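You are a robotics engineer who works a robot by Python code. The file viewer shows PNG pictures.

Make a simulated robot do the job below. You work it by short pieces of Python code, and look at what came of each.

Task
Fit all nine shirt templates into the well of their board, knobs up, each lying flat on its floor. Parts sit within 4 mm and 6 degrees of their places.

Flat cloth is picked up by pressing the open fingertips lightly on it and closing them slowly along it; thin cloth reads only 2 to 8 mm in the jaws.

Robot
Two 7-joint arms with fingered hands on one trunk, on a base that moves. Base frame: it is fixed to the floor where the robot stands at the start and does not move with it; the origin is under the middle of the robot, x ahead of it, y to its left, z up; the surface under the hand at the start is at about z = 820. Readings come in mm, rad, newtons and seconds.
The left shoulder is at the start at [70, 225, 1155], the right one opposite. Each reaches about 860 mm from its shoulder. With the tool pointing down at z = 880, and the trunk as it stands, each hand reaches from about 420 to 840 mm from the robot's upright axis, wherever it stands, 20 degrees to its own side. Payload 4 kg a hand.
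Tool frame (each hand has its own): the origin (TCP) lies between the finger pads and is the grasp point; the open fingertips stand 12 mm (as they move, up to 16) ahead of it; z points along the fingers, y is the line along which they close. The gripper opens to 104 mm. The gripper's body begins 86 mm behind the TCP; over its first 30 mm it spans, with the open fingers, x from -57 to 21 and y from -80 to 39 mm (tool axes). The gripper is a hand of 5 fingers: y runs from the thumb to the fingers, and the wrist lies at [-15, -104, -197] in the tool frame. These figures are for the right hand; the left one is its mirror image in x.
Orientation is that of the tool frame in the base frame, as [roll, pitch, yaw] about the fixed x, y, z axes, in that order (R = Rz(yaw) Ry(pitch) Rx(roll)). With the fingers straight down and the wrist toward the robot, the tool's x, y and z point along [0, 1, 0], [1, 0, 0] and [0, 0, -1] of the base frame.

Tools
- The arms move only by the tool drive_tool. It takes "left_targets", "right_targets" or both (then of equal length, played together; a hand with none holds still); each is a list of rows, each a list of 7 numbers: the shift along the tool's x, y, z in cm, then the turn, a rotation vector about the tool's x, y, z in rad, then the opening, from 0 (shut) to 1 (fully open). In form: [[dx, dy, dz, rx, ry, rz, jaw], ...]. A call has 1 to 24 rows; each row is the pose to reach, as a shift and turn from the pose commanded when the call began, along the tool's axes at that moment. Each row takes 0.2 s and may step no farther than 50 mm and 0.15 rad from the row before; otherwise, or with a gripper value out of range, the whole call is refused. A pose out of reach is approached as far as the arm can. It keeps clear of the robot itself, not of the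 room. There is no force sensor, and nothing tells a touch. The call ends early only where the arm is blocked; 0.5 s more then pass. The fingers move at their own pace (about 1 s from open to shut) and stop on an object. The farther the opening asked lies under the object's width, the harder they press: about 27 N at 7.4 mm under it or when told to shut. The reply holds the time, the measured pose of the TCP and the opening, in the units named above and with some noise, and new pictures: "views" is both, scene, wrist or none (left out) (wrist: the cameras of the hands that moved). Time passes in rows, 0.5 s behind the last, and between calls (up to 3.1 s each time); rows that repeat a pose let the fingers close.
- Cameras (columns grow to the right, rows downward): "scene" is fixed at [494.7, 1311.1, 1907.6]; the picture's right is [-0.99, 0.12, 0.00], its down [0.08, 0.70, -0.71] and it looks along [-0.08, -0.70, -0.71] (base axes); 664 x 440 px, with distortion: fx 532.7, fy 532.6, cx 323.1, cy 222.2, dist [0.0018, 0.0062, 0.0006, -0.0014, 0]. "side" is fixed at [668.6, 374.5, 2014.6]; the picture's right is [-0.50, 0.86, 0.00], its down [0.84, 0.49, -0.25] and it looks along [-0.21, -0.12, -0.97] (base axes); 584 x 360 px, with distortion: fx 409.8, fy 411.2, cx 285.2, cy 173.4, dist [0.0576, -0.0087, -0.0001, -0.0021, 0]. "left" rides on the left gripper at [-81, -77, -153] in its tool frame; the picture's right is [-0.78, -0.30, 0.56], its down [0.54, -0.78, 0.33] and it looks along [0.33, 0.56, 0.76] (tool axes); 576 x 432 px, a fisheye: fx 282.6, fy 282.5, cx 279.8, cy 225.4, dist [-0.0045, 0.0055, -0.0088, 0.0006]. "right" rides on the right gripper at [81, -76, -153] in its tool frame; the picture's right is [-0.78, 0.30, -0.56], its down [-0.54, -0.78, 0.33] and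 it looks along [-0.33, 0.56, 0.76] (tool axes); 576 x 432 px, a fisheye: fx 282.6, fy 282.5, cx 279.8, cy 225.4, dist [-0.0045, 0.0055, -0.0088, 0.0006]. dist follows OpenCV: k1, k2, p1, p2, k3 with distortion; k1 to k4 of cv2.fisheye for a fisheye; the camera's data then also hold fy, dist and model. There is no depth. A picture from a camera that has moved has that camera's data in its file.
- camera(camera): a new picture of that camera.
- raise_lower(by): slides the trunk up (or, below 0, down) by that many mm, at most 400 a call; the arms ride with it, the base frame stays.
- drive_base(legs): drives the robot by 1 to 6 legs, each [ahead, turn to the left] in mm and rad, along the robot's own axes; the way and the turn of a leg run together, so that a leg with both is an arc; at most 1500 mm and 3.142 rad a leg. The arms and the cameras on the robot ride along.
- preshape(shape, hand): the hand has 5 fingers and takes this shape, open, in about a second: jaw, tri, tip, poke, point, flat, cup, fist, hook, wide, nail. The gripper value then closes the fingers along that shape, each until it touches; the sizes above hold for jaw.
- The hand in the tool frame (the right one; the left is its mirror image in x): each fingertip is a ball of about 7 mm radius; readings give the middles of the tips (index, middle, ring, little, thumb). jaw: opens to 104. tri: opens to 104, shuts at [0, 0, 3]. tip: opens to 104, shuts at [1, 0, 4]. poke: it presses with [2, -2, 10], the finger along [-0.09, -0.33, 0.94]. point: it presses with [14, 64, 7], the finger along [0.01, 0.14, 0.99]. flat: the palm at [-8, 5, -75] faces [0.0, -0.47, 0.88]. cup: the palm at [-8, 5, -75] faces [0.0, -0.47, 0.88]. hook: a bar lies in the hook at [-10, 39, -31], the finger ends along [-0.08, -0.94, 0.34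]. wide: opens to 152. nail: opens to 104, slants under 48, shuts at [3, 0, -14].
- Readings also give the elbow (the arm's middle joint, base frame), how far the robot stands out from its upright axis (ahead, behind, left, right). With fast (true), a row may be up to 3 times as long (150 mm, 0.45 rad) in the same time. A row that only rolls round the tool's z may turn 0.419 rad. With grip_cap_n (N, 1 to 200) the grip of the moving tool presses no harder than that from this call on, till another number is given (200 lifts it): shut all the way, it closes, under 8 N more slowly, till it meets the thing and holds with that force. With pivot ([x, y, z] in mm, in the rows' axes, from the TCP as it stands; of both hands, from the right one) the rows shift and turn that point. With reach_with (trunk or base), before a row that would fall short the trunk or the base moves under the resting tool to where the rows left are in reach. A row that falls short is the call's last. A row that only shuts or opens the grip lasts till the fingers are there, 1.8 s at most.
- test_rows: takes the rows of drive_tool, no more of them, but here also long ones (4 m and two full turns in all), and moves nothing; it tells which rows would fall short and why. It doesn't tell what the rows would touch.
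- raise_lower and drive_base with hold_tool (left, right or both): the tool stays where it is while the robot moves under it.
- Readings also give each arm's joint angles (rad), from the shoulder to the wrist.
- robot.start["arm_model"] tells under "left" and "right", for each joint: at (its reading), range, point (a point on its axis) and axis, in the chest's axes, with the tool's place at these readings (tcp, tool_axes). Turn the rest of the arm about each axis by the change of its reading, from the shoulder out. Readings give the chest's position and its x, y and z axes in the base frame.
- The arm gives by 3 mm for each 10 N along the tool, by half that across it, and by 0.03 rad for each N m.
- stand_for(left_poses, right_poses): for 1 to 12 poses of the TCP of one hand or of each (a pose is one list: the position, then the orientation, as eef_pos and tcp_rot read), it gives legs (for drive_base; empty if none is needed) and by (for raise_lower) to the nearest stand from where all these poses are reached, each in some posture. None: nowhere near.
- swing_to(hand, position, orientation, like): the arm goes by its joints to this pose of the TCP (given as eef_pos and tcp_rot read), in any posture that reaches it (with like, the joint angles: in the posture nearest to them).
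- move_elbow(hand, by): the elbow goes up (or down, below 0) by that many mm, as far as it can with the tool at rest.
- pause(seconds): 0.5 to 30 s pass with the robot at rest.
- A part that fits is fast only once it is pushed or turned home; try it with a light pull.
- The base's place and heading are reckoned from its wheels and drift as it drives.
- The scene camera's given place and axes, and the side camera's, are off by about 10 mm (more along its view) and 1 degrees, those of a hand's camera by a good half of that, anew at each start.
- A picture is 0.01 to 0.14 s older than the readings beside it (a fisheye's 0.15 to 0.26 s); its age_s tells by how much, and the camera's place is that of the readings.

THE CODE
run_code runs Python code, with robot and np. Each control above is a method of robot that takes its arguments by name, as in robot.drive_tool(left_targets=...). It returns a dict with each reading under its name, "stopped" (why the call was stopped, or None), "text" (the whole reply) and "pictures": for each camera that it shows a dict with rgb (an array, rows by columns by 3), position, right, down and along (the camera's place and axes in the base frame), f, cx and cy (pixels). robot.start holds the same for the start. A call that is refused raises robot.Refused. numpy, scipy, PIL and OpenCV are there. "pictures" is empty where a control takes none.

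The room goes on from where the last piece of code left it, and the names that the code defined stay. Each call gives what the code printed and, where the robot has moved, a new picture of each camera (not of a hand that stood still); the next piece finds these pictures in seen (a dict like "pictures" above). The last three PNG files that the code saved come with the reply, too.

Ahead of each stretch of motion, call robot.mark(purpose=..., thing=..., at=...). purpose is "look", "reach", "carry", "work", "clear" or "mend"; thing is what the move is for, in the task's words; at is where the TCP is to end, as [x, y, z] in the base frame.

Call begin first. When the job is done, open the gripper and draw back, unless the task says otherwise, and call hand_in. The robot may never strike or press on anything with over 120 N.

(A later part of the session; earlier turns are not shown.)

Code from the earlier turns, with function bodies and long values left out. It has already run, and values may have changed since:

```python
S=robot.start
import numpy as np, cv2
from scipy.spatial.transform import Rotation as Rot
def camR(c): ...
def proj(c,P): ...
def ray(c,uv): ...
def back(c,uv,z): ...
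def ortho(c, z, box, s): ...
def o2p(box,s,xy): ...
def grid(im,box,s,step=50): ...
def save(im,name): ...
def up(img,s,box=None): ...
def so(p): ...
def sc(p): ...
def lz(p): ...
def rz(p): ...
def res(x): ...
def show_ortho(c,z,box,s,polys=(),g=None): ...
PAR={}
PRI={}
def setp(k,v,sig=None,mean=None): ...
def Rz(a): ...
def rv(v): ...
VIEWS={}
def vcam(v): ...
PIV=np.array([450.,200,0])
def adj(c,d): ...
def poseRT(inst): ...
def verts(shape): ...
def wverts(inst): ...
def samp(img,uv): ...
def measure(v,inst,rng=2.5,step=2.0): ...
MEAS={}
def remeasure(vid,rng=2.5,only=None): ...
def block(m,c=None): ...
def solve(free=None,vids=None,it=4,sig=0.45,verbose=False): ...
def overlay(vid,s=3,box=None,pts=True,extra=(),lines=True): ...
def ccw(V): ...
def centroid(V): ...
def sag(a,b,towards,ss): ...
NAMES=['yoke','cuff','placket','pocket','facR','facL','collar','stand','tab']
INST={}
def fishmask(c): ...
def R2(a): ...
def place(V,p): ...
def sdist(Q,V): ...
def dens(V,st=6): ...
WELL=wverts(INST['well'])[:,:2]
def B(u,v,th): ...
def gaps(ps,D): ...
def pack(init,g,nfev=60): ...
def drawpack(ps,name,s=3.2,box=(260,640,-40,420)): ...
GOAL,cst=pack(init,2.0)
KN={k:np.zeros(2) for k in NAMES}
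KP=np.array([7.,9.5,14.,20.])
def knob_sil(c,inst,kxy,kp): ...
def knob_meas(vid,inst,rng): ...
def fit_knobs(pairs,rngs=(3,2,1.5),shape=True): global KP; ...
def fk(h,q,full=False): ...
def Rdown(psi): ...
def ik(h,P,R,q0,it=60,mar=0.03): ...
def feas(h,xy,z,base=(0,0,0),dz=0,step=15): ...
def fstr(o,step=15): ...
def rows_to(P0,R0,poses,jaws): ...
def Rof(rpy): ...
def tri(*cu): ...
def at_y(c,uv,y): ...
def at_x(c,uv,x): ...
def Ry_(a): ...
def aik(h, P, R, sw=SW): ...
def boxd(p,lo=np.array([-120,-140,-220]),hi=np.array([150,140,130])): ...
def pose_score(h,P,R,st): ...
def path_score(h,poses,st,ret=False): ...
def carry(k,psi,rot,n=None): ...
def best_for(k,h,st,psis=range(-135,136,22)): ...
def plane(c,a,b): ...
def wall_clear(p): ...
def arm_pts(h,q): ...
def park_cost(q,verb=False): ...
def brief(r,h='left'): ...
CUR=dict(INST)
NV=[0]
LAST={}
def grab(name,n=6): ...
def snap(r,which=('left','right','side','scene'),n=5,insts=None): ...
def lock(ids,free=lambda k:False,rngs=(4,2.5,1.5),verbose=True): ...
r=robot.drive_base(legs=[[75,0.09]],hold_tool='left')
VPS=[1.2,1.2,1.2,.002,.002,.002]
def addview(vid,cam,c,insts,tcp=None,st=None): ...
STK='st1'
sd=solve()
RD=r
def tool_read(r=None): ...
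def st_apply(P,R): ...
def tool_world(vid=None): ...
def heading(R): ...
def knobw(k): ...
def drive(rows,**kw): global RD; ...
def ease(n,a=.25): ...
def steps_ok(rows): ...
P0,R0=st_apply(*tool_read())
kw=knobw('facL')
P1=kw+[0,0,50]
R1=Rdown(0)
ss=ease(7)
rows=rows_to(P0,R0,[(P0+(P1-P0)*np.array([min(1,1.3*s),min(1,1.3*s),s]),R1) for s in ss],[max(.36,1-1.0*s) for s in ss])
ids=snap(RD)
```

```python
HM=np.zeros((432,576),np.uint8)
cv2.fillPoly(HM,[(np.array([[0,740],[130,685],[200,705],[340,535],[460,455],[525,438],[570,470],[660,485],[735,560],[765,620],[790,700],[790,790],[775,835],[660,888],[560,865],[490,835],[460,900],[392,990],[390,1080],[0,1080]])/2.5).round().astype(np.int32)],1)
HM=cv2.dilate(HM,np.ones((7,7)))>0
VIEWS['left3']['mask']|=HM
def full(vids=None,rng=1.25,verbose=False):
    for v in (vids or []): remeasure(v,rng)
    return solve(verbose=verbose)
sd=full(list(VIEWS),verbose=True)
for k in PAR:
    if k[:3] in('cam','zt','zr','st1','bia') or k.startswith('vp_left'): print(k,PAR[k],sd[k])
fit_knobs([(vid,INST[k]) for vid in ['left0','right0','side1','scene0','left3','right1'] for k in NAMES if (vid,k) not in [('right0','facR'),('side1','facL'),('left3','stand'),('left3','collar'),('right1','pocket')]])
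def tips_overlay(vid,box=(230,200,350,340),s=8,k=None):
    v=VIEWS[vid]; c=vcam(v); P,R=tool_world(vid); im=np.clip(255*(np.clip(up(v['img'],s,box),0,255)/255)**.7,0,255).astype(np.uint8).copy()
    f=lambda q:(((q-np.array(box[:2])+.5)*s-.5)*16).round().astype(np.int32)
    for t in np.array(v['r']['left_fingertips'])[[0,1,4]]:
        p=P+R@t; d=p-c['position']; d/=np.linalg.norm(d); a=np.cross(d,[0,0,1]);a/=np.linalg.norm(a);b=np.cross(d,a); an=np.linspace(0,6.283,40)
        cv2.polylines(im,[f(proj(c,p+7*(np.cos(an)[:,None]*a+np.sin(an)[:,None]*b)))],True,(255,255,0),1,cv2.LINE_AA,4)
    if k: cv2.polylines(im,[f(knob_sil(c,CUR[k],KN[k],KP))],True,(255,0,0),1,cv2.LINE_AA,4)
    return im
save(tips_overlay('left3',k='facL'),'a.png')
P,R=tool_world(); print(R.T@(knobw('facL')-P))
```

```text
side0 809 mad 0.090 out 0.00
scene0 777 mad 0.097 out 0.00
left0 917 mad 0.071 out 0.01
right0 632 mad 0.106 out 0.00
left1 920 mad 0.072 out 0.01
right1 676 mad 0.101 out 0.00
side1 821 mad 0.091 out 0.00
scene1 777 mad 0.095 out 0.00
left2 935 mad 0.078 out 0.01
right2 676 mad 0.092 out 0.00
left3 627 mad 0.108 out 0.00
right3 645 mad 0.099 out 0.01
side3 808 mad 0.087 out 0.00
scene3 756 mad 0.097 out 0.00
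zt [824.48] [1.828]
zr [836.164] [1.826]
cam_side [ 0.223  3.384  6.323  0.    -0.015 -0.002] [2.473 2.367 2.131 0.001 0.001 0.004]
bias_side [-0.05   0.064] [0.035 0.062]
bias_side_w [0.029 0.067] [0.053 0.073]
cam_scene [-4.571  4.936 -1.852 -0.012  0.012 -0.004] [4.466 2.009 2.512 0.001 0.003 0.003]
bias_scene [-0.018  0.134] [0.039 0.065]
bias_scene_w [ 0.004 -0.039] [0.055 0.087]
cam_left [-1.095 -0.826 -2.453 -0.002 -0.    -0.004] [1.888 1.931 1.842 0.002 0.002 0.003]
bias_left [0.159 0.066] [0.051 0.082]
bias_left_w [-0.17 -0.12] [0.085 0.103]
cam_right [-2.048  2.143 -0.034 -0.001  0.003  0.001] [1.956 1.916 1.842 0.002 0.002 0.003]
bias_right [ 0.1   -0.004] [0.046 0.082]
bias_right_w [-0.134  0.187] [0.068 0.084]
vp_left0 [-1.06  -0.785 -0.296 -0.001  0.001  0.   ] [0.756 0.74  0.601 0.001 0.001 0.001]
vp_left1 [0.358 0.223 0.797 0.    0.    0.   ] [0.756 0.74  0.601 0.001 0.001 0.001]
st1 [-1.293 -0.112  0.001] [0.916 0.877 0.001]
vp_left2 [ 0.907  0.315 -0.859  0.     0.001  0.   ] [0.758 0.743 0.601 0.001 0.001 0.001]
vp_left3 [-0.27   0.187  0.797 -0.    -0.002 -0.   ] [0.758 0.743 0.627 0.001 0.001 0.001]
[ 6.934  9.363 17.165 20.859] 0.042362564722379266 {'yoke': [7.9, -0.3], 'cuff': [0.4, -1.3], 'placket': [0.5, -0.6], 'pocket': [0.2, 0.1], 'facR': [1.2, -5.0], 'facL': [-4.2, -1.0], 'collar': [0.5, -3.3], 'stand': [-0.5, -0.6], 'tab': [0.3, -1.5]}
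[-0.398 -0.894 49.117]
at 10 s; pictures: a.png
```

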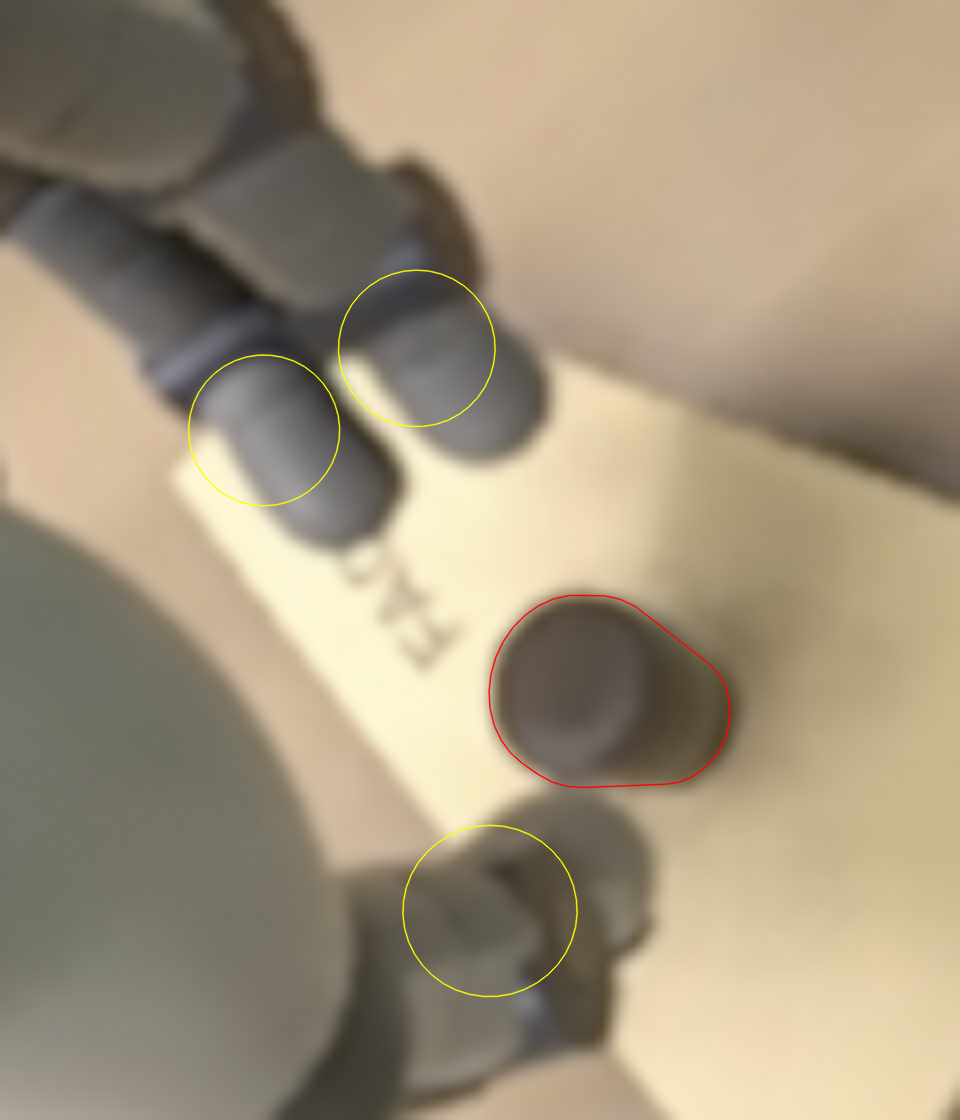

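```python
VIEWS['left0']['r']=S; VIEWS['right0']['r']=S
def hand_world(vid):
    v=VIEWS[vid]; h=v['cam']; P=np.array(v['r'][h+'_eef_pos']);R=Rof(v['r'][h+'_tcp_rot']); d=PAR['vp_'+vid]; P=P+d[:3];R=rv(d[3:])@R
    return st_apply(P,R) if v['st'] else (P,R)
def tips_in(vid,hv,half=40,s=6,idx=(0,1,4)):
    v=VIEWS[vid]; c=vcam(v); P,R=hand_world(hv); tp=np.array(VIEWS[hv]['r'][VIEWS[hv]['cam']+'_fingertips'])[list(idx)]@R.T+P
    ce=proj(c,tp).mean(0).round().astype(int); box=(ce[0]-half,ce[1]-half,ce[0]+half,ce[1]+half)
    img=np.pad(v['img'],((200,200),(200,200),(0,0)))
    im=np.clip(255*(np.clip(up(img,s,tuple(b+200 for b in box)),0,255)/255)**.7,0,255).astype(np.uint8).copy()
    f=lambda q:(((q-np.array(box[:2])+.5)*s-.5)*16).round().astype(np.int32)
    for p in tp:
        d=p-c['position']; d/=np.linalg.norm(d); a=np.cross(d,[0,0,1]);a/=np.linalg.norm(a);b=np.cross(d,a); an=np.linspace(0,6.283,40)
        cv2.polylines(im,[f(proj(c,p+7*(np.cos(an)[:,None]*a+np.sin(an)[:,None]*b)))],True,(255,255,0),1,cv2.LINE_AA,4)
    return im
a=np.concatenate([tips_in('scene3','left3',25,10),tips_in('side3','left3',25,10),tips_in('right3','left3',25,10)],1)
b=np.concatenate([tips_in('scene1','left1',50,5),tips_in('side1','left1',50,5),tips_in('right1','left1',25,10)],1)
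save(np.concatenate([a,b],0),'a.png')
save(np.concatenate([tips_in('left1','left1',100,4),tips_in('right0','right0',100,4,(0,1,2,4))],1),'b.png')
```

```text
at 10 s; pictures: a.png, b.png
```

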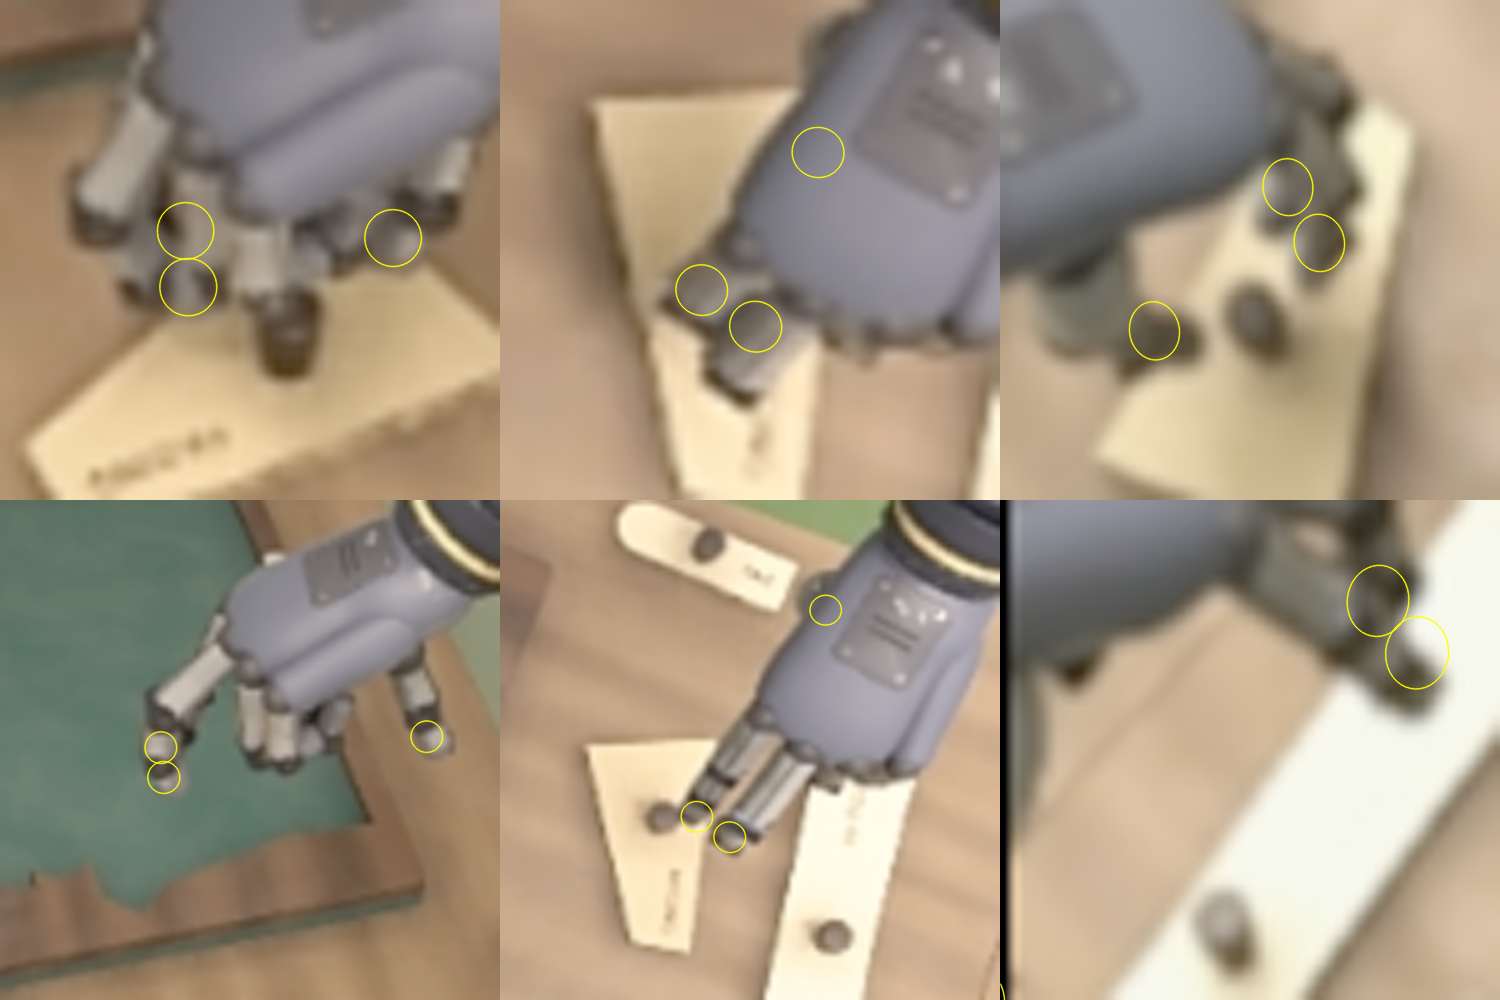

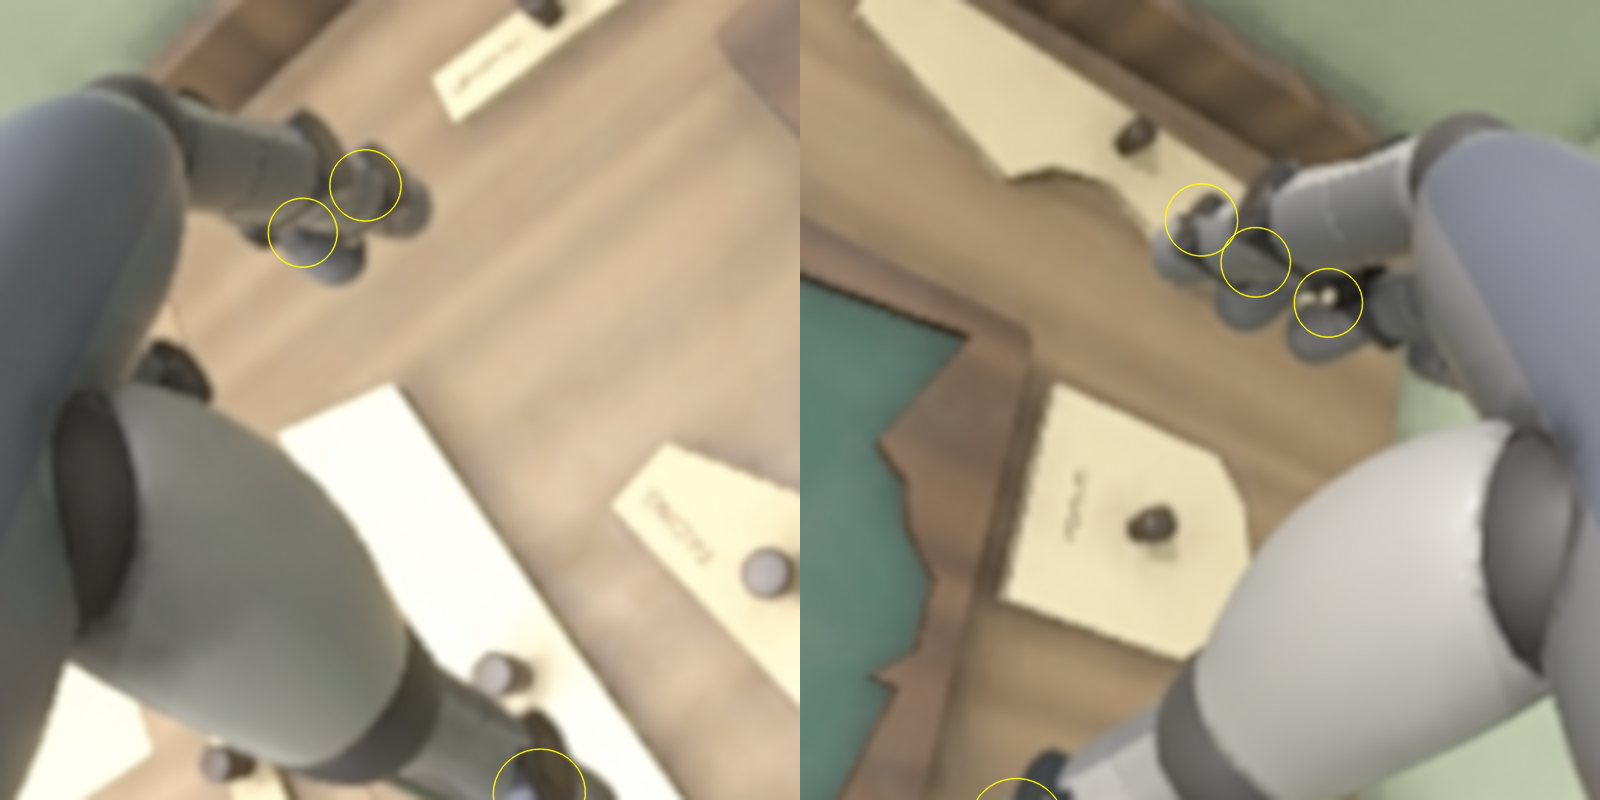

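```python
save(tips_in('right3','left3',20,25),'a.png')
P,R=hand_world('left3'); cr=vcam(VIEWS['right3']); cl=vcam(VIEWS['left3'])
tp=np.array(RD['left_fingertips'])[[0,1,4]]@R.T+P; ce=proj(cr,tp).mean(0).round().astype(int)
for nm,a,b in [('index',(482,398),(1315,266)),('middle',(337,485),(1277,214)),('thumb',(577,870),(1177,340))]:
    ua=(np.array(a)+.5)/8-.5+[230,200]; ub=(np.array(b)-[1000,0]+.5)/10-.5+ce-25
    X=tri((cl,ua),(cr,ub)); print(nm,R.T@(X-P),proj(cl,X)-ua,proj(cr,X)-ub)
print(R.T@(cr['position']-P))
```

```text
index [-10.38   20.231  10.565] [-0.018  0.006] [0.003 0.005]
middle [ 6.225 19.745  8.912] [-0.628  0.302] [0.128 0.156]
thumb [ -0.535 -22.296  14.008] [-1.325  0.567] [0.234 0.311]
[-325.031  -14.566 -699.539]
at 10 s; pictures: a.png
```

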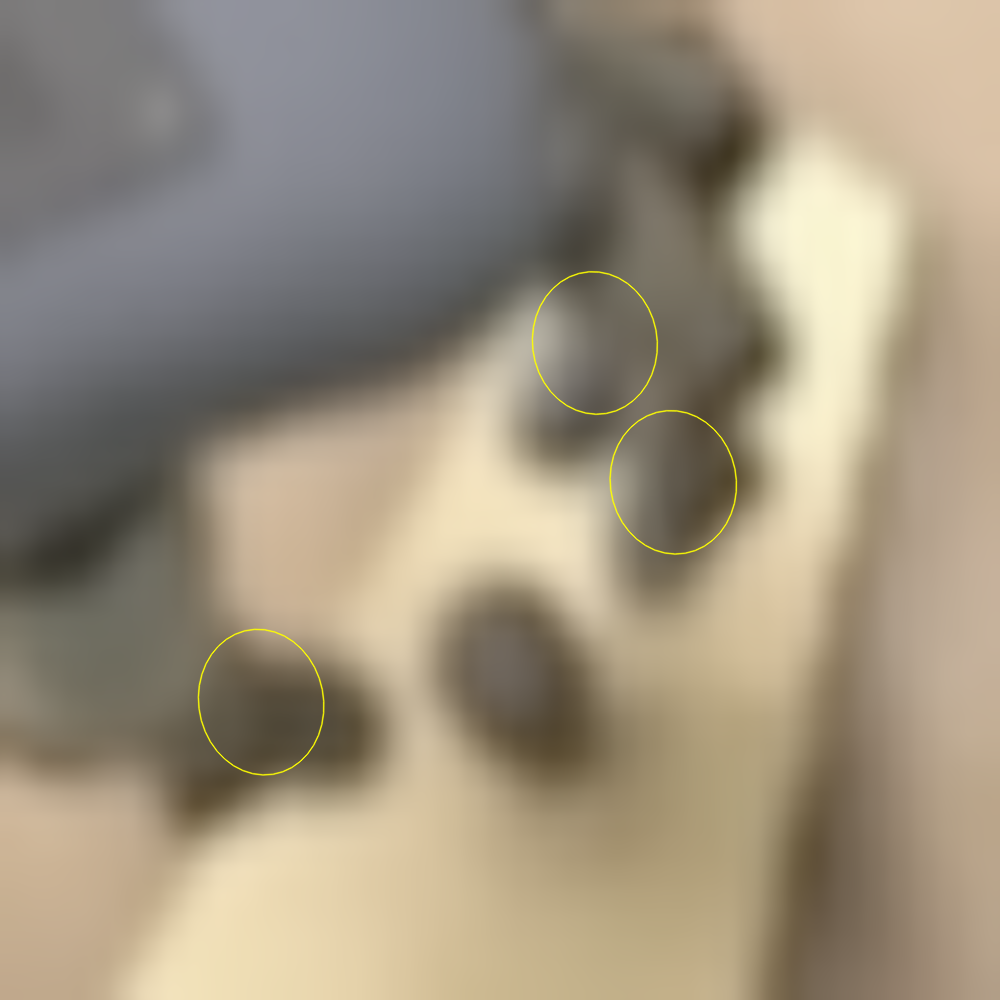

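```python
GRIP=np.array([-1.3,0,19.5])
def descend_grip(k,jaw=.36,cap=15):
    P,R=tool_world(); Rg=Rdown(np.radians(heading(R))); Pg=knobw(k)-Rg@GRIP; d=R.T@(Pg-P); w=Rot.from_matrix(R.T@Rg).as_rotvec(); print('descend',d,w)
    rows=[[d[0]/10*a,d[1]/10*a,d[2]/10*b,*(w*a),jaw] for a,b in[(.8,.35),(1,.75),(1,1)]]; rows+=[rows[-1][:6]+[0]]
    return drive(rows,grip_cap_n=cap)
descend_grip('facL'); print(RD['left_fingertips'])
def newpose(k,tag,R,t,sig=(5,5,.05,3,.03,.03)):
    th=np.arctan2(R[1,0]-R[0,1],R[0,0]+R[1,1]); w=Rot.from_matrix(R@Rz(-th)).as_rotvec()
    key=f'p{tag}_{k}'; setp(key,[t[0],t[1],th,t[2],w[0],w[1]],sig); CUR[k]=(k,key,None); return key
def look(k=None,which=('left','right','side','scene'),rngs=(4,2.5,1.5,1.25),n=5,verbose=False):
    ids=snap(RD,which,n); VIEWS[LAST['left']]['mask']|=HM
    sd=lock(ids,lambda q:k is not None and q==CUR[k][1],rngs,verbose)
    if k: print(k,'pose',PAR[CUR[k][1]],'sd',sd[CUR[k][1]],'n',{v:len(MEAS[v,CUR[k]]['E']) for v in ids if (v,CUR[k]) in MEAS})
    print('vp',PAR['vp_'+LAST['left']]); return ids
def inhand(k):
    P,R=tool_world(); Rp,t=poseRT(CUR[k]); return R.T@Rp,R.T@(t-P),R.T@(knobw(k)-P)
newpose('facL',NV[0]+1,*poseRT(CUR['facL'])); ids=look('facL',verbose=True)
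print(PAR['p0_facL'],inhand('facL')[2])
save(overlay(ids[0],2.5),'a.png'); save(tips_overlay(ids[0],k='facL'),'b.png')
```

```text
descend [ 0.861 -0.885 29.614] [ 0.     0.002 -0.   ]
t 12.5 stop None | pos [360.7, 503.3, 845.6] rot [3.141, 0.002, 1.574] w 9.0 | q [-0.497, 0.426, 0.611, 1.888, 0.922, -1.077, -0.531] el [-17.5, 369.3, 1037.9] | trunk [73.7, 3.9, 1303.8] base [72.9, -0.4, 0.092]
["left joints allow a turn about the tool's z of: [3.142, -1.396]"]
[[-8.7, 10.1, 4.0], [7.5, 12.2, 3.5], [24.9, -7.2, -60.6], [36.0, -7.6, -66.7], [-0.9, -14.3, 3.9]]
left4 559 mad 0.098 out 0.00
right4 640 mad 0.098 out 0.01
side4 796 mad 0.085 out 0.00
scene4 738 mad 0.097 out 0.00
facL pose [360.626 503.371  -0.001 824.565  -0.002  -0.005] sd [0.111 0.127 0.003 0.266 0.009 0.006] n {'left4': 81, 'right4': 32, 'side4': 31, 'scene4': 34}
vp [ 0.075 -0.203  0.981  0.    -0.     0.   ]
[363.687 503.751  -0.004   0.     -0.     -0.   ] [-0.46  -2.796 22.034]
at 12 s; pictures: scene, left, side, a.png, b.png
```

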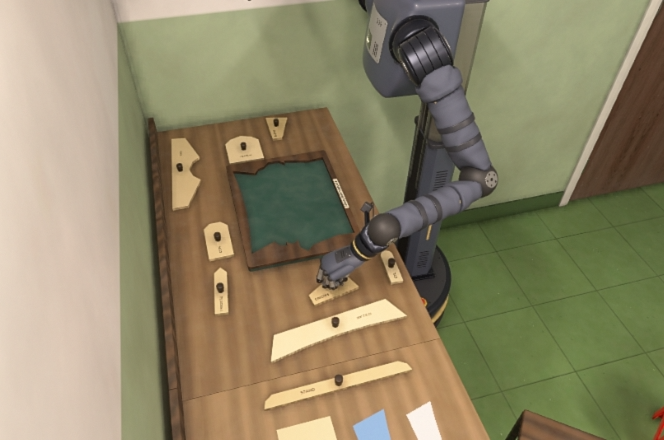

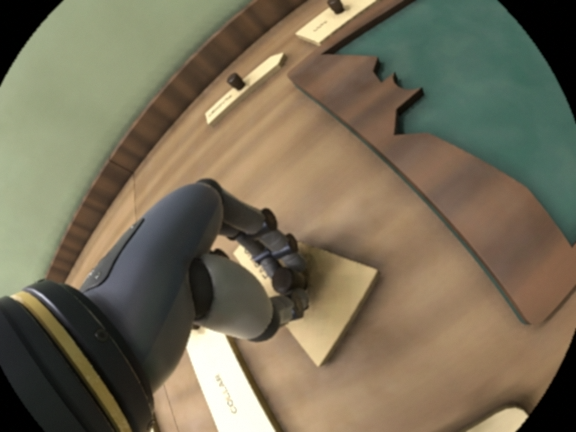

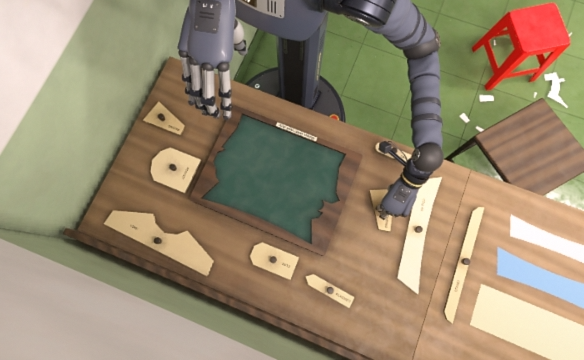

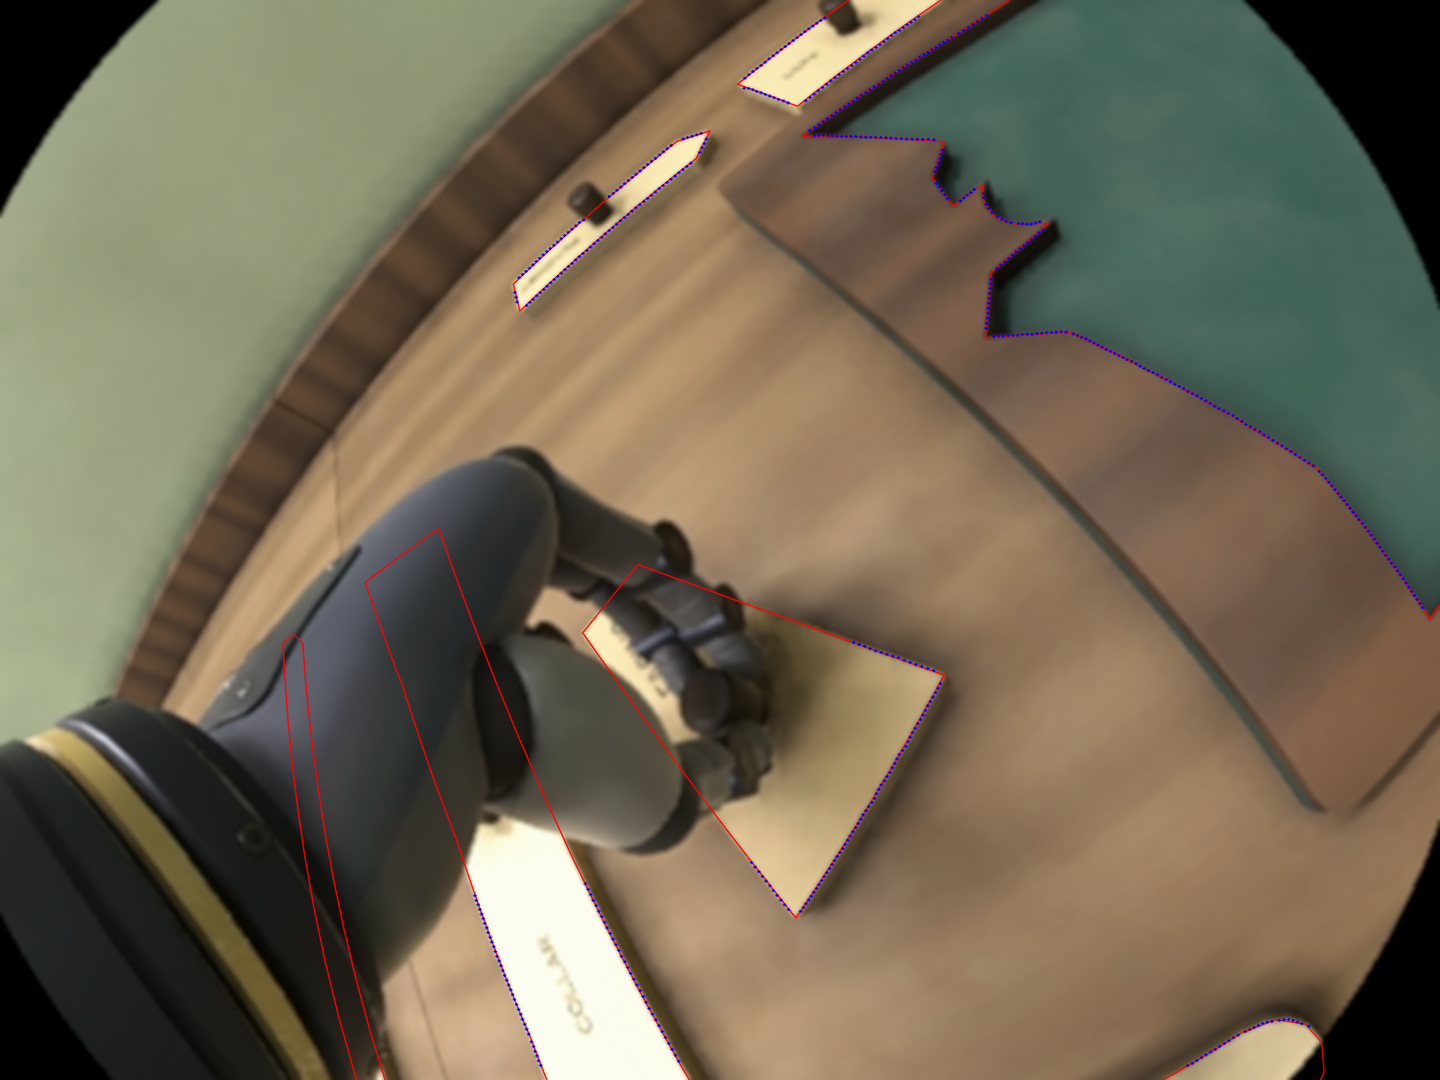

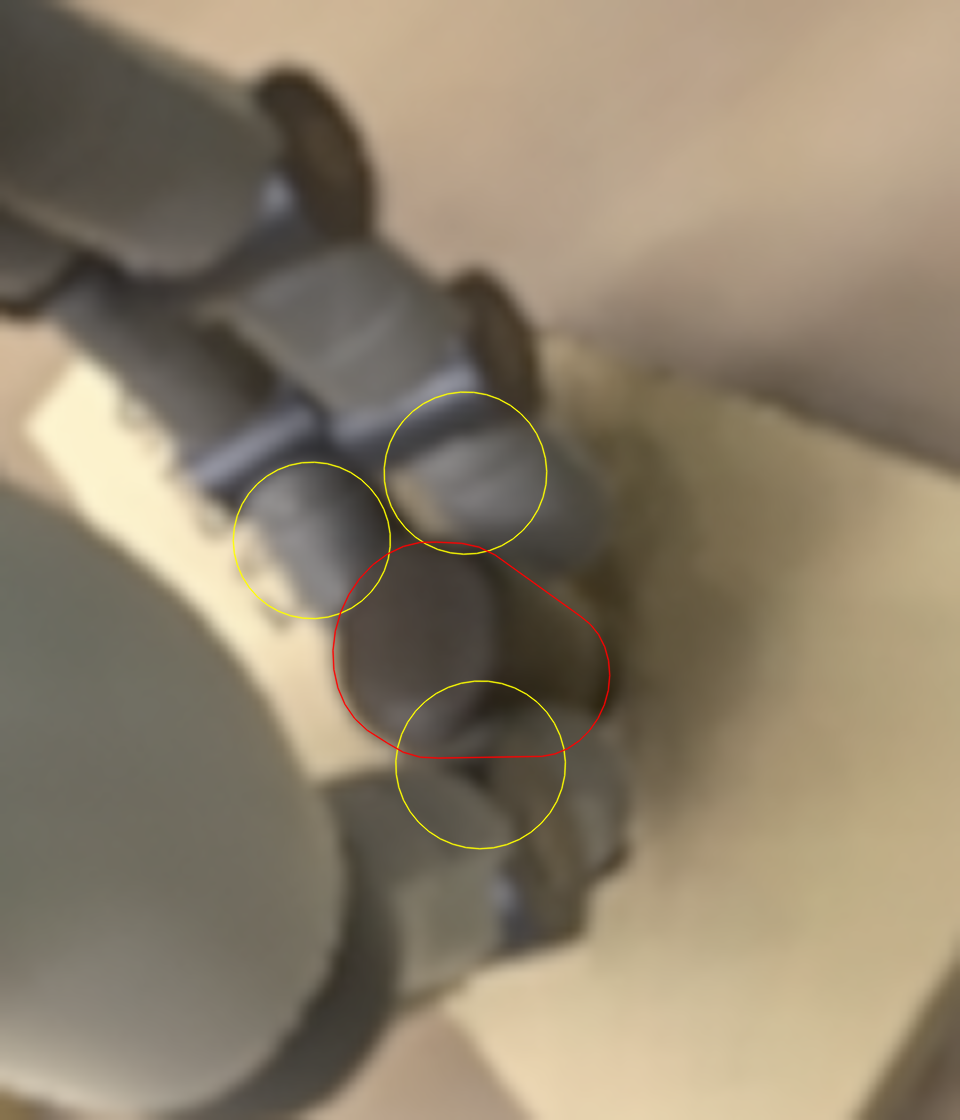

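```python
GRIP=np.array([-.6,-2.3,22.3])
fw=open('fw.py').read().replace("cream=lambda k:(k[:,0]>135)&","cream=lambda k:(k[:,0]>95)&").replace("ok&=(y1>10)&cream(ci)","ok&=(y1>7)&cream(ci)")
src=fw[fw.index('def measure'):fw.index('MEAS={}')]; exec(src); open('fw.py','w').write(fw)
def repack(g=1.6):
    global WELL,GOAL
    WELL=wverts(INST['well'])[:,:2]; GOAL,c=pack(GOAL,g,25)
    G=gaps(GOAL,{k:dens(verts(k),5) for k in GOAL}); print('; '.join(f'{a}-{b} {v.min():.2f}' for (a,b),v in G.items() if a<b or b=='well'))
full(list(VIEWS)); repack()
def smooth(t,a,b):
    u=np.clip((t-a)/(b-a),0,1); return u*u*(3-2*u)
def goalRT(k,z,d=(0,0,0)):
    g=GOAL[k]+d; return Rz(g[2]),np.r_[g[:2],z]
def carry_poses(k,rot,n,ztop,zend,via=None,lift_rows=2,d=(0,0,0),rw=(0,1)):
    P,R=tool_world(); Rp,t=poseRT(CUR[k]); Rg,tg=goalRT(k,zend,d); th=PAR[CUR[k][1]][2]
    da=GOAL[k][2]+d[2]-th; da+=2*np.pi*np.round((np.radians(rot)-da)/2/np.pi)
    P1=tg+Rz(da)@(P-t); zt=ztop+(P[2]-t[2]); out=[]
    m=n-lift_rows; ss=np.r_[np.zeros(lift_rows),ease(m,.12)]
    via=(P[:2]+P1[:2])/2 if via is None else np.array(via,float)
    for i,s in enumerate(ss):
        xy=(1-s)**2*P[:2]+2*s*(1-s)*via+s*s*P1[:2]
        z=P[2]+(zt-P[2])*[.25,.7,.95,1][min(i,3)]
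        z+=(P1[2]-zt)*{n-1:1,n-2:.55,n-3:.15}.get(i,0)
        out.append((np.r_[xy,z],Rz(da*np.clip((s-rw[0])/(rw[1]-rw[0]),0,1))@R))
    return out
def sweep(k,poses):
    P,R=tool_world(); Rh,th,_=inhand(k); V=np.c_[dens(verts(k),8),np.full(len(dens(verts(k),8)),-6.)]; worst=(1e9,)
    ps=[(P,R)]+poses
    for i in range(len(ps)-1):
        for u in (.25,.5,.75,1):
            Pi=ps[i][0]*(1-u)+ps[i+1][0]*u; Ri=ps[i][1]@rv(u*Rot.from_matrix(ps[i][1].T@ps[i+1][1]).as_rotvec()); W=(V@Rh.T+th)@Ri.T+Pi
            for l in NAMES:
                if l==k: continue
                kw=knobw(l); dxy=sdist(kw[None,:2],W[:,:2])[0]-10; dz=W[:,2].min()-kw[2]-21; worst=min(worst,(round(max(dxy,dz),1),l,i))
            worst=min(worst,(round(wall_clear(W).min(),1),'wall',i),(round(((842-0.14*(W[:,1]+200)-W[:,0])).min(),1),'backrim',i))
    return worst
def prep(poses,jaws,off=(0,0,0),test=True):
    P,R=tool_world(); rows=rows_to(P+np.array(off),R,poses,jaws if hasattr(jaws,'__len__') else [jaws]*len(poses)); print(len(rows),steps_ok(rows))
    if test: print(robot.test_rows(left_targets=[[float(a) for a in w] for w in rows])['text'].split('\nleft fingertips')[0])
    return rows
ps=carry_poses('facL',-102,17,868,850); print(sweep('facL',ps)); rows=prep(ps,0,(0,0,-2.4))
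```

```text
yoke-well -0.15; pocket-well 55.27; pocket-yoke -0.16; pocket-stand 0.95; pocket-tab 1.01; collar-well 0.57; collar-stand 1.46; stand-well 0.43; stand-tab 1.52; cuff-well 0.33; cuff-pocket 0.98; cuff-stand 1.32; cuff-facR 1.46; placket-well 0.41; placket-pocket 1.14; placket-tab 1.56; tab-well 0.44; facL-well 1.14; facL-yoke 1.42; facL-pocket 1.09; facL-placket 1.52; facR-well 0.69; facR-yoke 1.30; facR-pocket 0.59
(np.float64(64.1), 'collar', 0)
17 (np.float64(19.6), np.float64(0.13))
every row is in reach
at 12 s; pictures: scene, side
```

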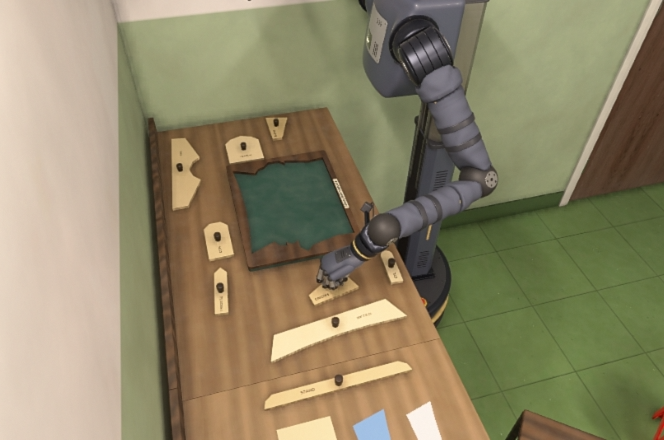

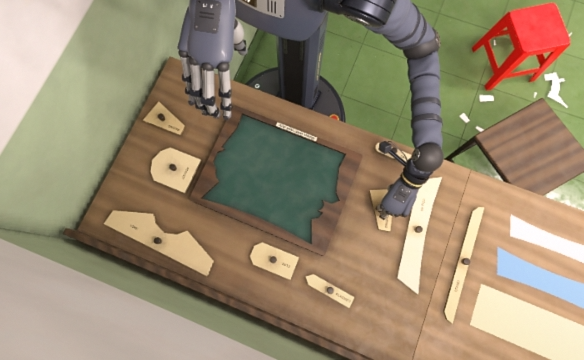

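```python
IH=inhand('facL')
robot.mark(purpose='carry',thing='facing template (left)',at=[378,303,858])
drive(rows)
def predict(k):
    P,R=st_apply(*tool_read()); P=P+VPG; return newpose(k,NV[0]+1,R@IH[0],P+R@IH[1])
VPG=np.zeros(3)
predict('facL'); ids=look('facL',rngs=(8,5,3,1.5,1.25),verbose=True)
print(inhand('facL')[2],GOAL['facL'])
save(overlay(ids[0],2.5),'a.png')
```

```text
t 16.3 stop None | pos [380.3, 302.9, 871.7] rot [-3.138, 0.003, -0.209] w 10.3 | q [-0.052, 0.773, -0.159, 1.885, 1.391, -1.607, -1.504] el [110.8, 459.5, 1062.8] | trunk [73.9, 3.9, 1303.3] base [72.9, -0.4, 0.092]
["left joints allow a turn about the tool's z of: [2.967, -2.094]"]
left5 542 mad 0.141 out 0.03
right5 617 mad 0.092 out 0.02
side5 774 mad 0.089 out 0.01
scene5 748 mad 0.101 out 0.02
facL pose [373.405 298.865  -1.741 850.242  -0.005   0.009] sd [0.119 0.216 0.003 0.684 0.011 0.013] n {'left5': 83, 'right5': 32, 'side5': 10, 'scene5': 34}
vp [-2.41  -3.923  1.055 -0.003  0.002  0.005]
[-4.111 -3.748 22.554] [377.549 300.953  -1.78 ]
at 16 s; pictures: scene, left, side, a.png
```

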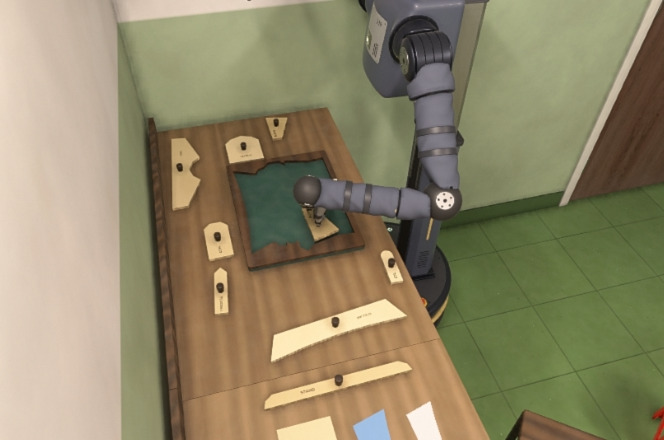

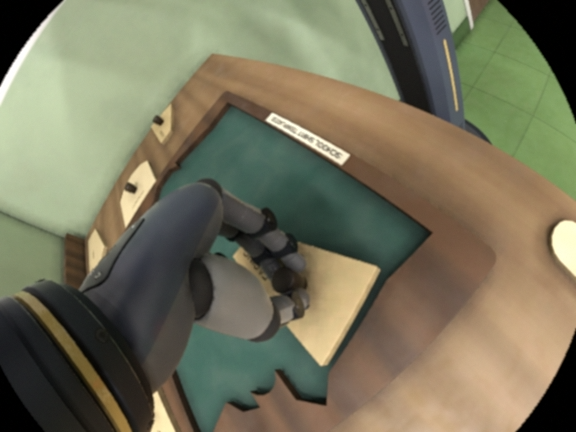

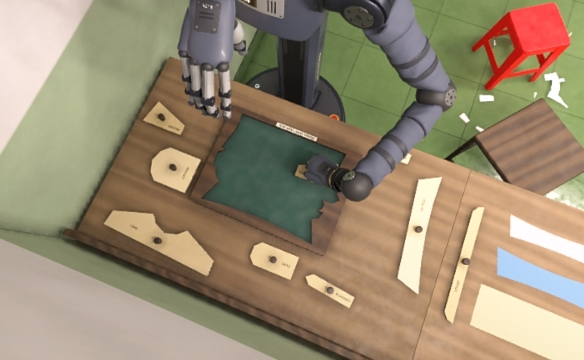

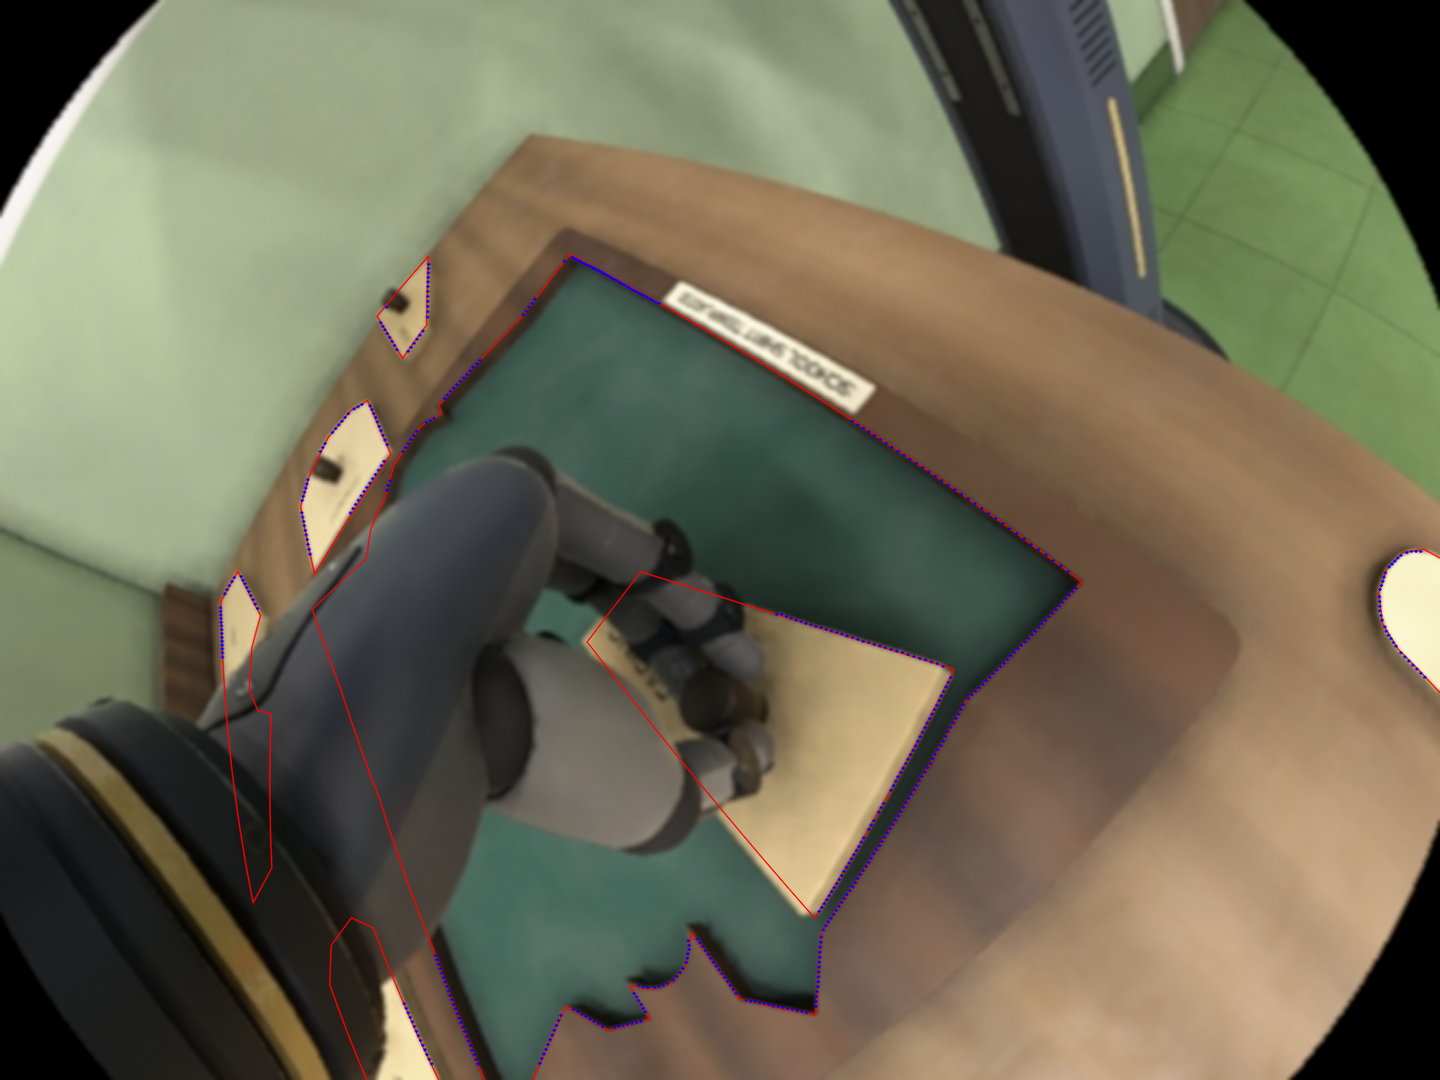

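```python
save(np.concatenate([up(VIEWS['left5']['img'],8,(280,230,400,380)),up(VIEWS['left4']['img'],8,(280,230,400,380))],1),'a.png')
print(VIEWS['left5']['img'][345,294:308].round(),VIEWS['left5']['img'][315,345:365].round())
```

```text
[[ 67.  92.  82.]
 [ 67.  91.  82.]
 [ 67.  92.  82.]
 [ 67.  92.  82.]
 [ 67.  91.  81.]
 [ 66.  87.  77.]
 [ 69.  86.  73.]
 [ 87.  95.  77.]
 [125. 123.  97.]
 [168. 158. 123.]
 [201. 183. 141.]
 [217. 195. 148.]
 [222. 197. 148.]
 [222. 197. 147.]] [[214. 187. 138.]
 [215. 188. 139.]
 [215. 188. 140.]
 [218. 191. 142.]
 [222. 196. 146.]
 [223. 196. 147.]
 [213. 185. 137.]
 [199. 171. 125.]
 [190. 163. 119.]
 [180. 156. 116.]
 [159. 139. 105.]
 [117. 105.  79.]
 [ 70.  65.  50.]
 [ 42.  44.  36.]
 [ 36.  43.  38.]
 [ 35.  43.  39.]
 [ 34.  42.  38.]
 [ 32.  40.  37.]
 [ 32.  39.  35.]
 [ 36.  38.  34.]]
at 16 s; pictures: a.png
```

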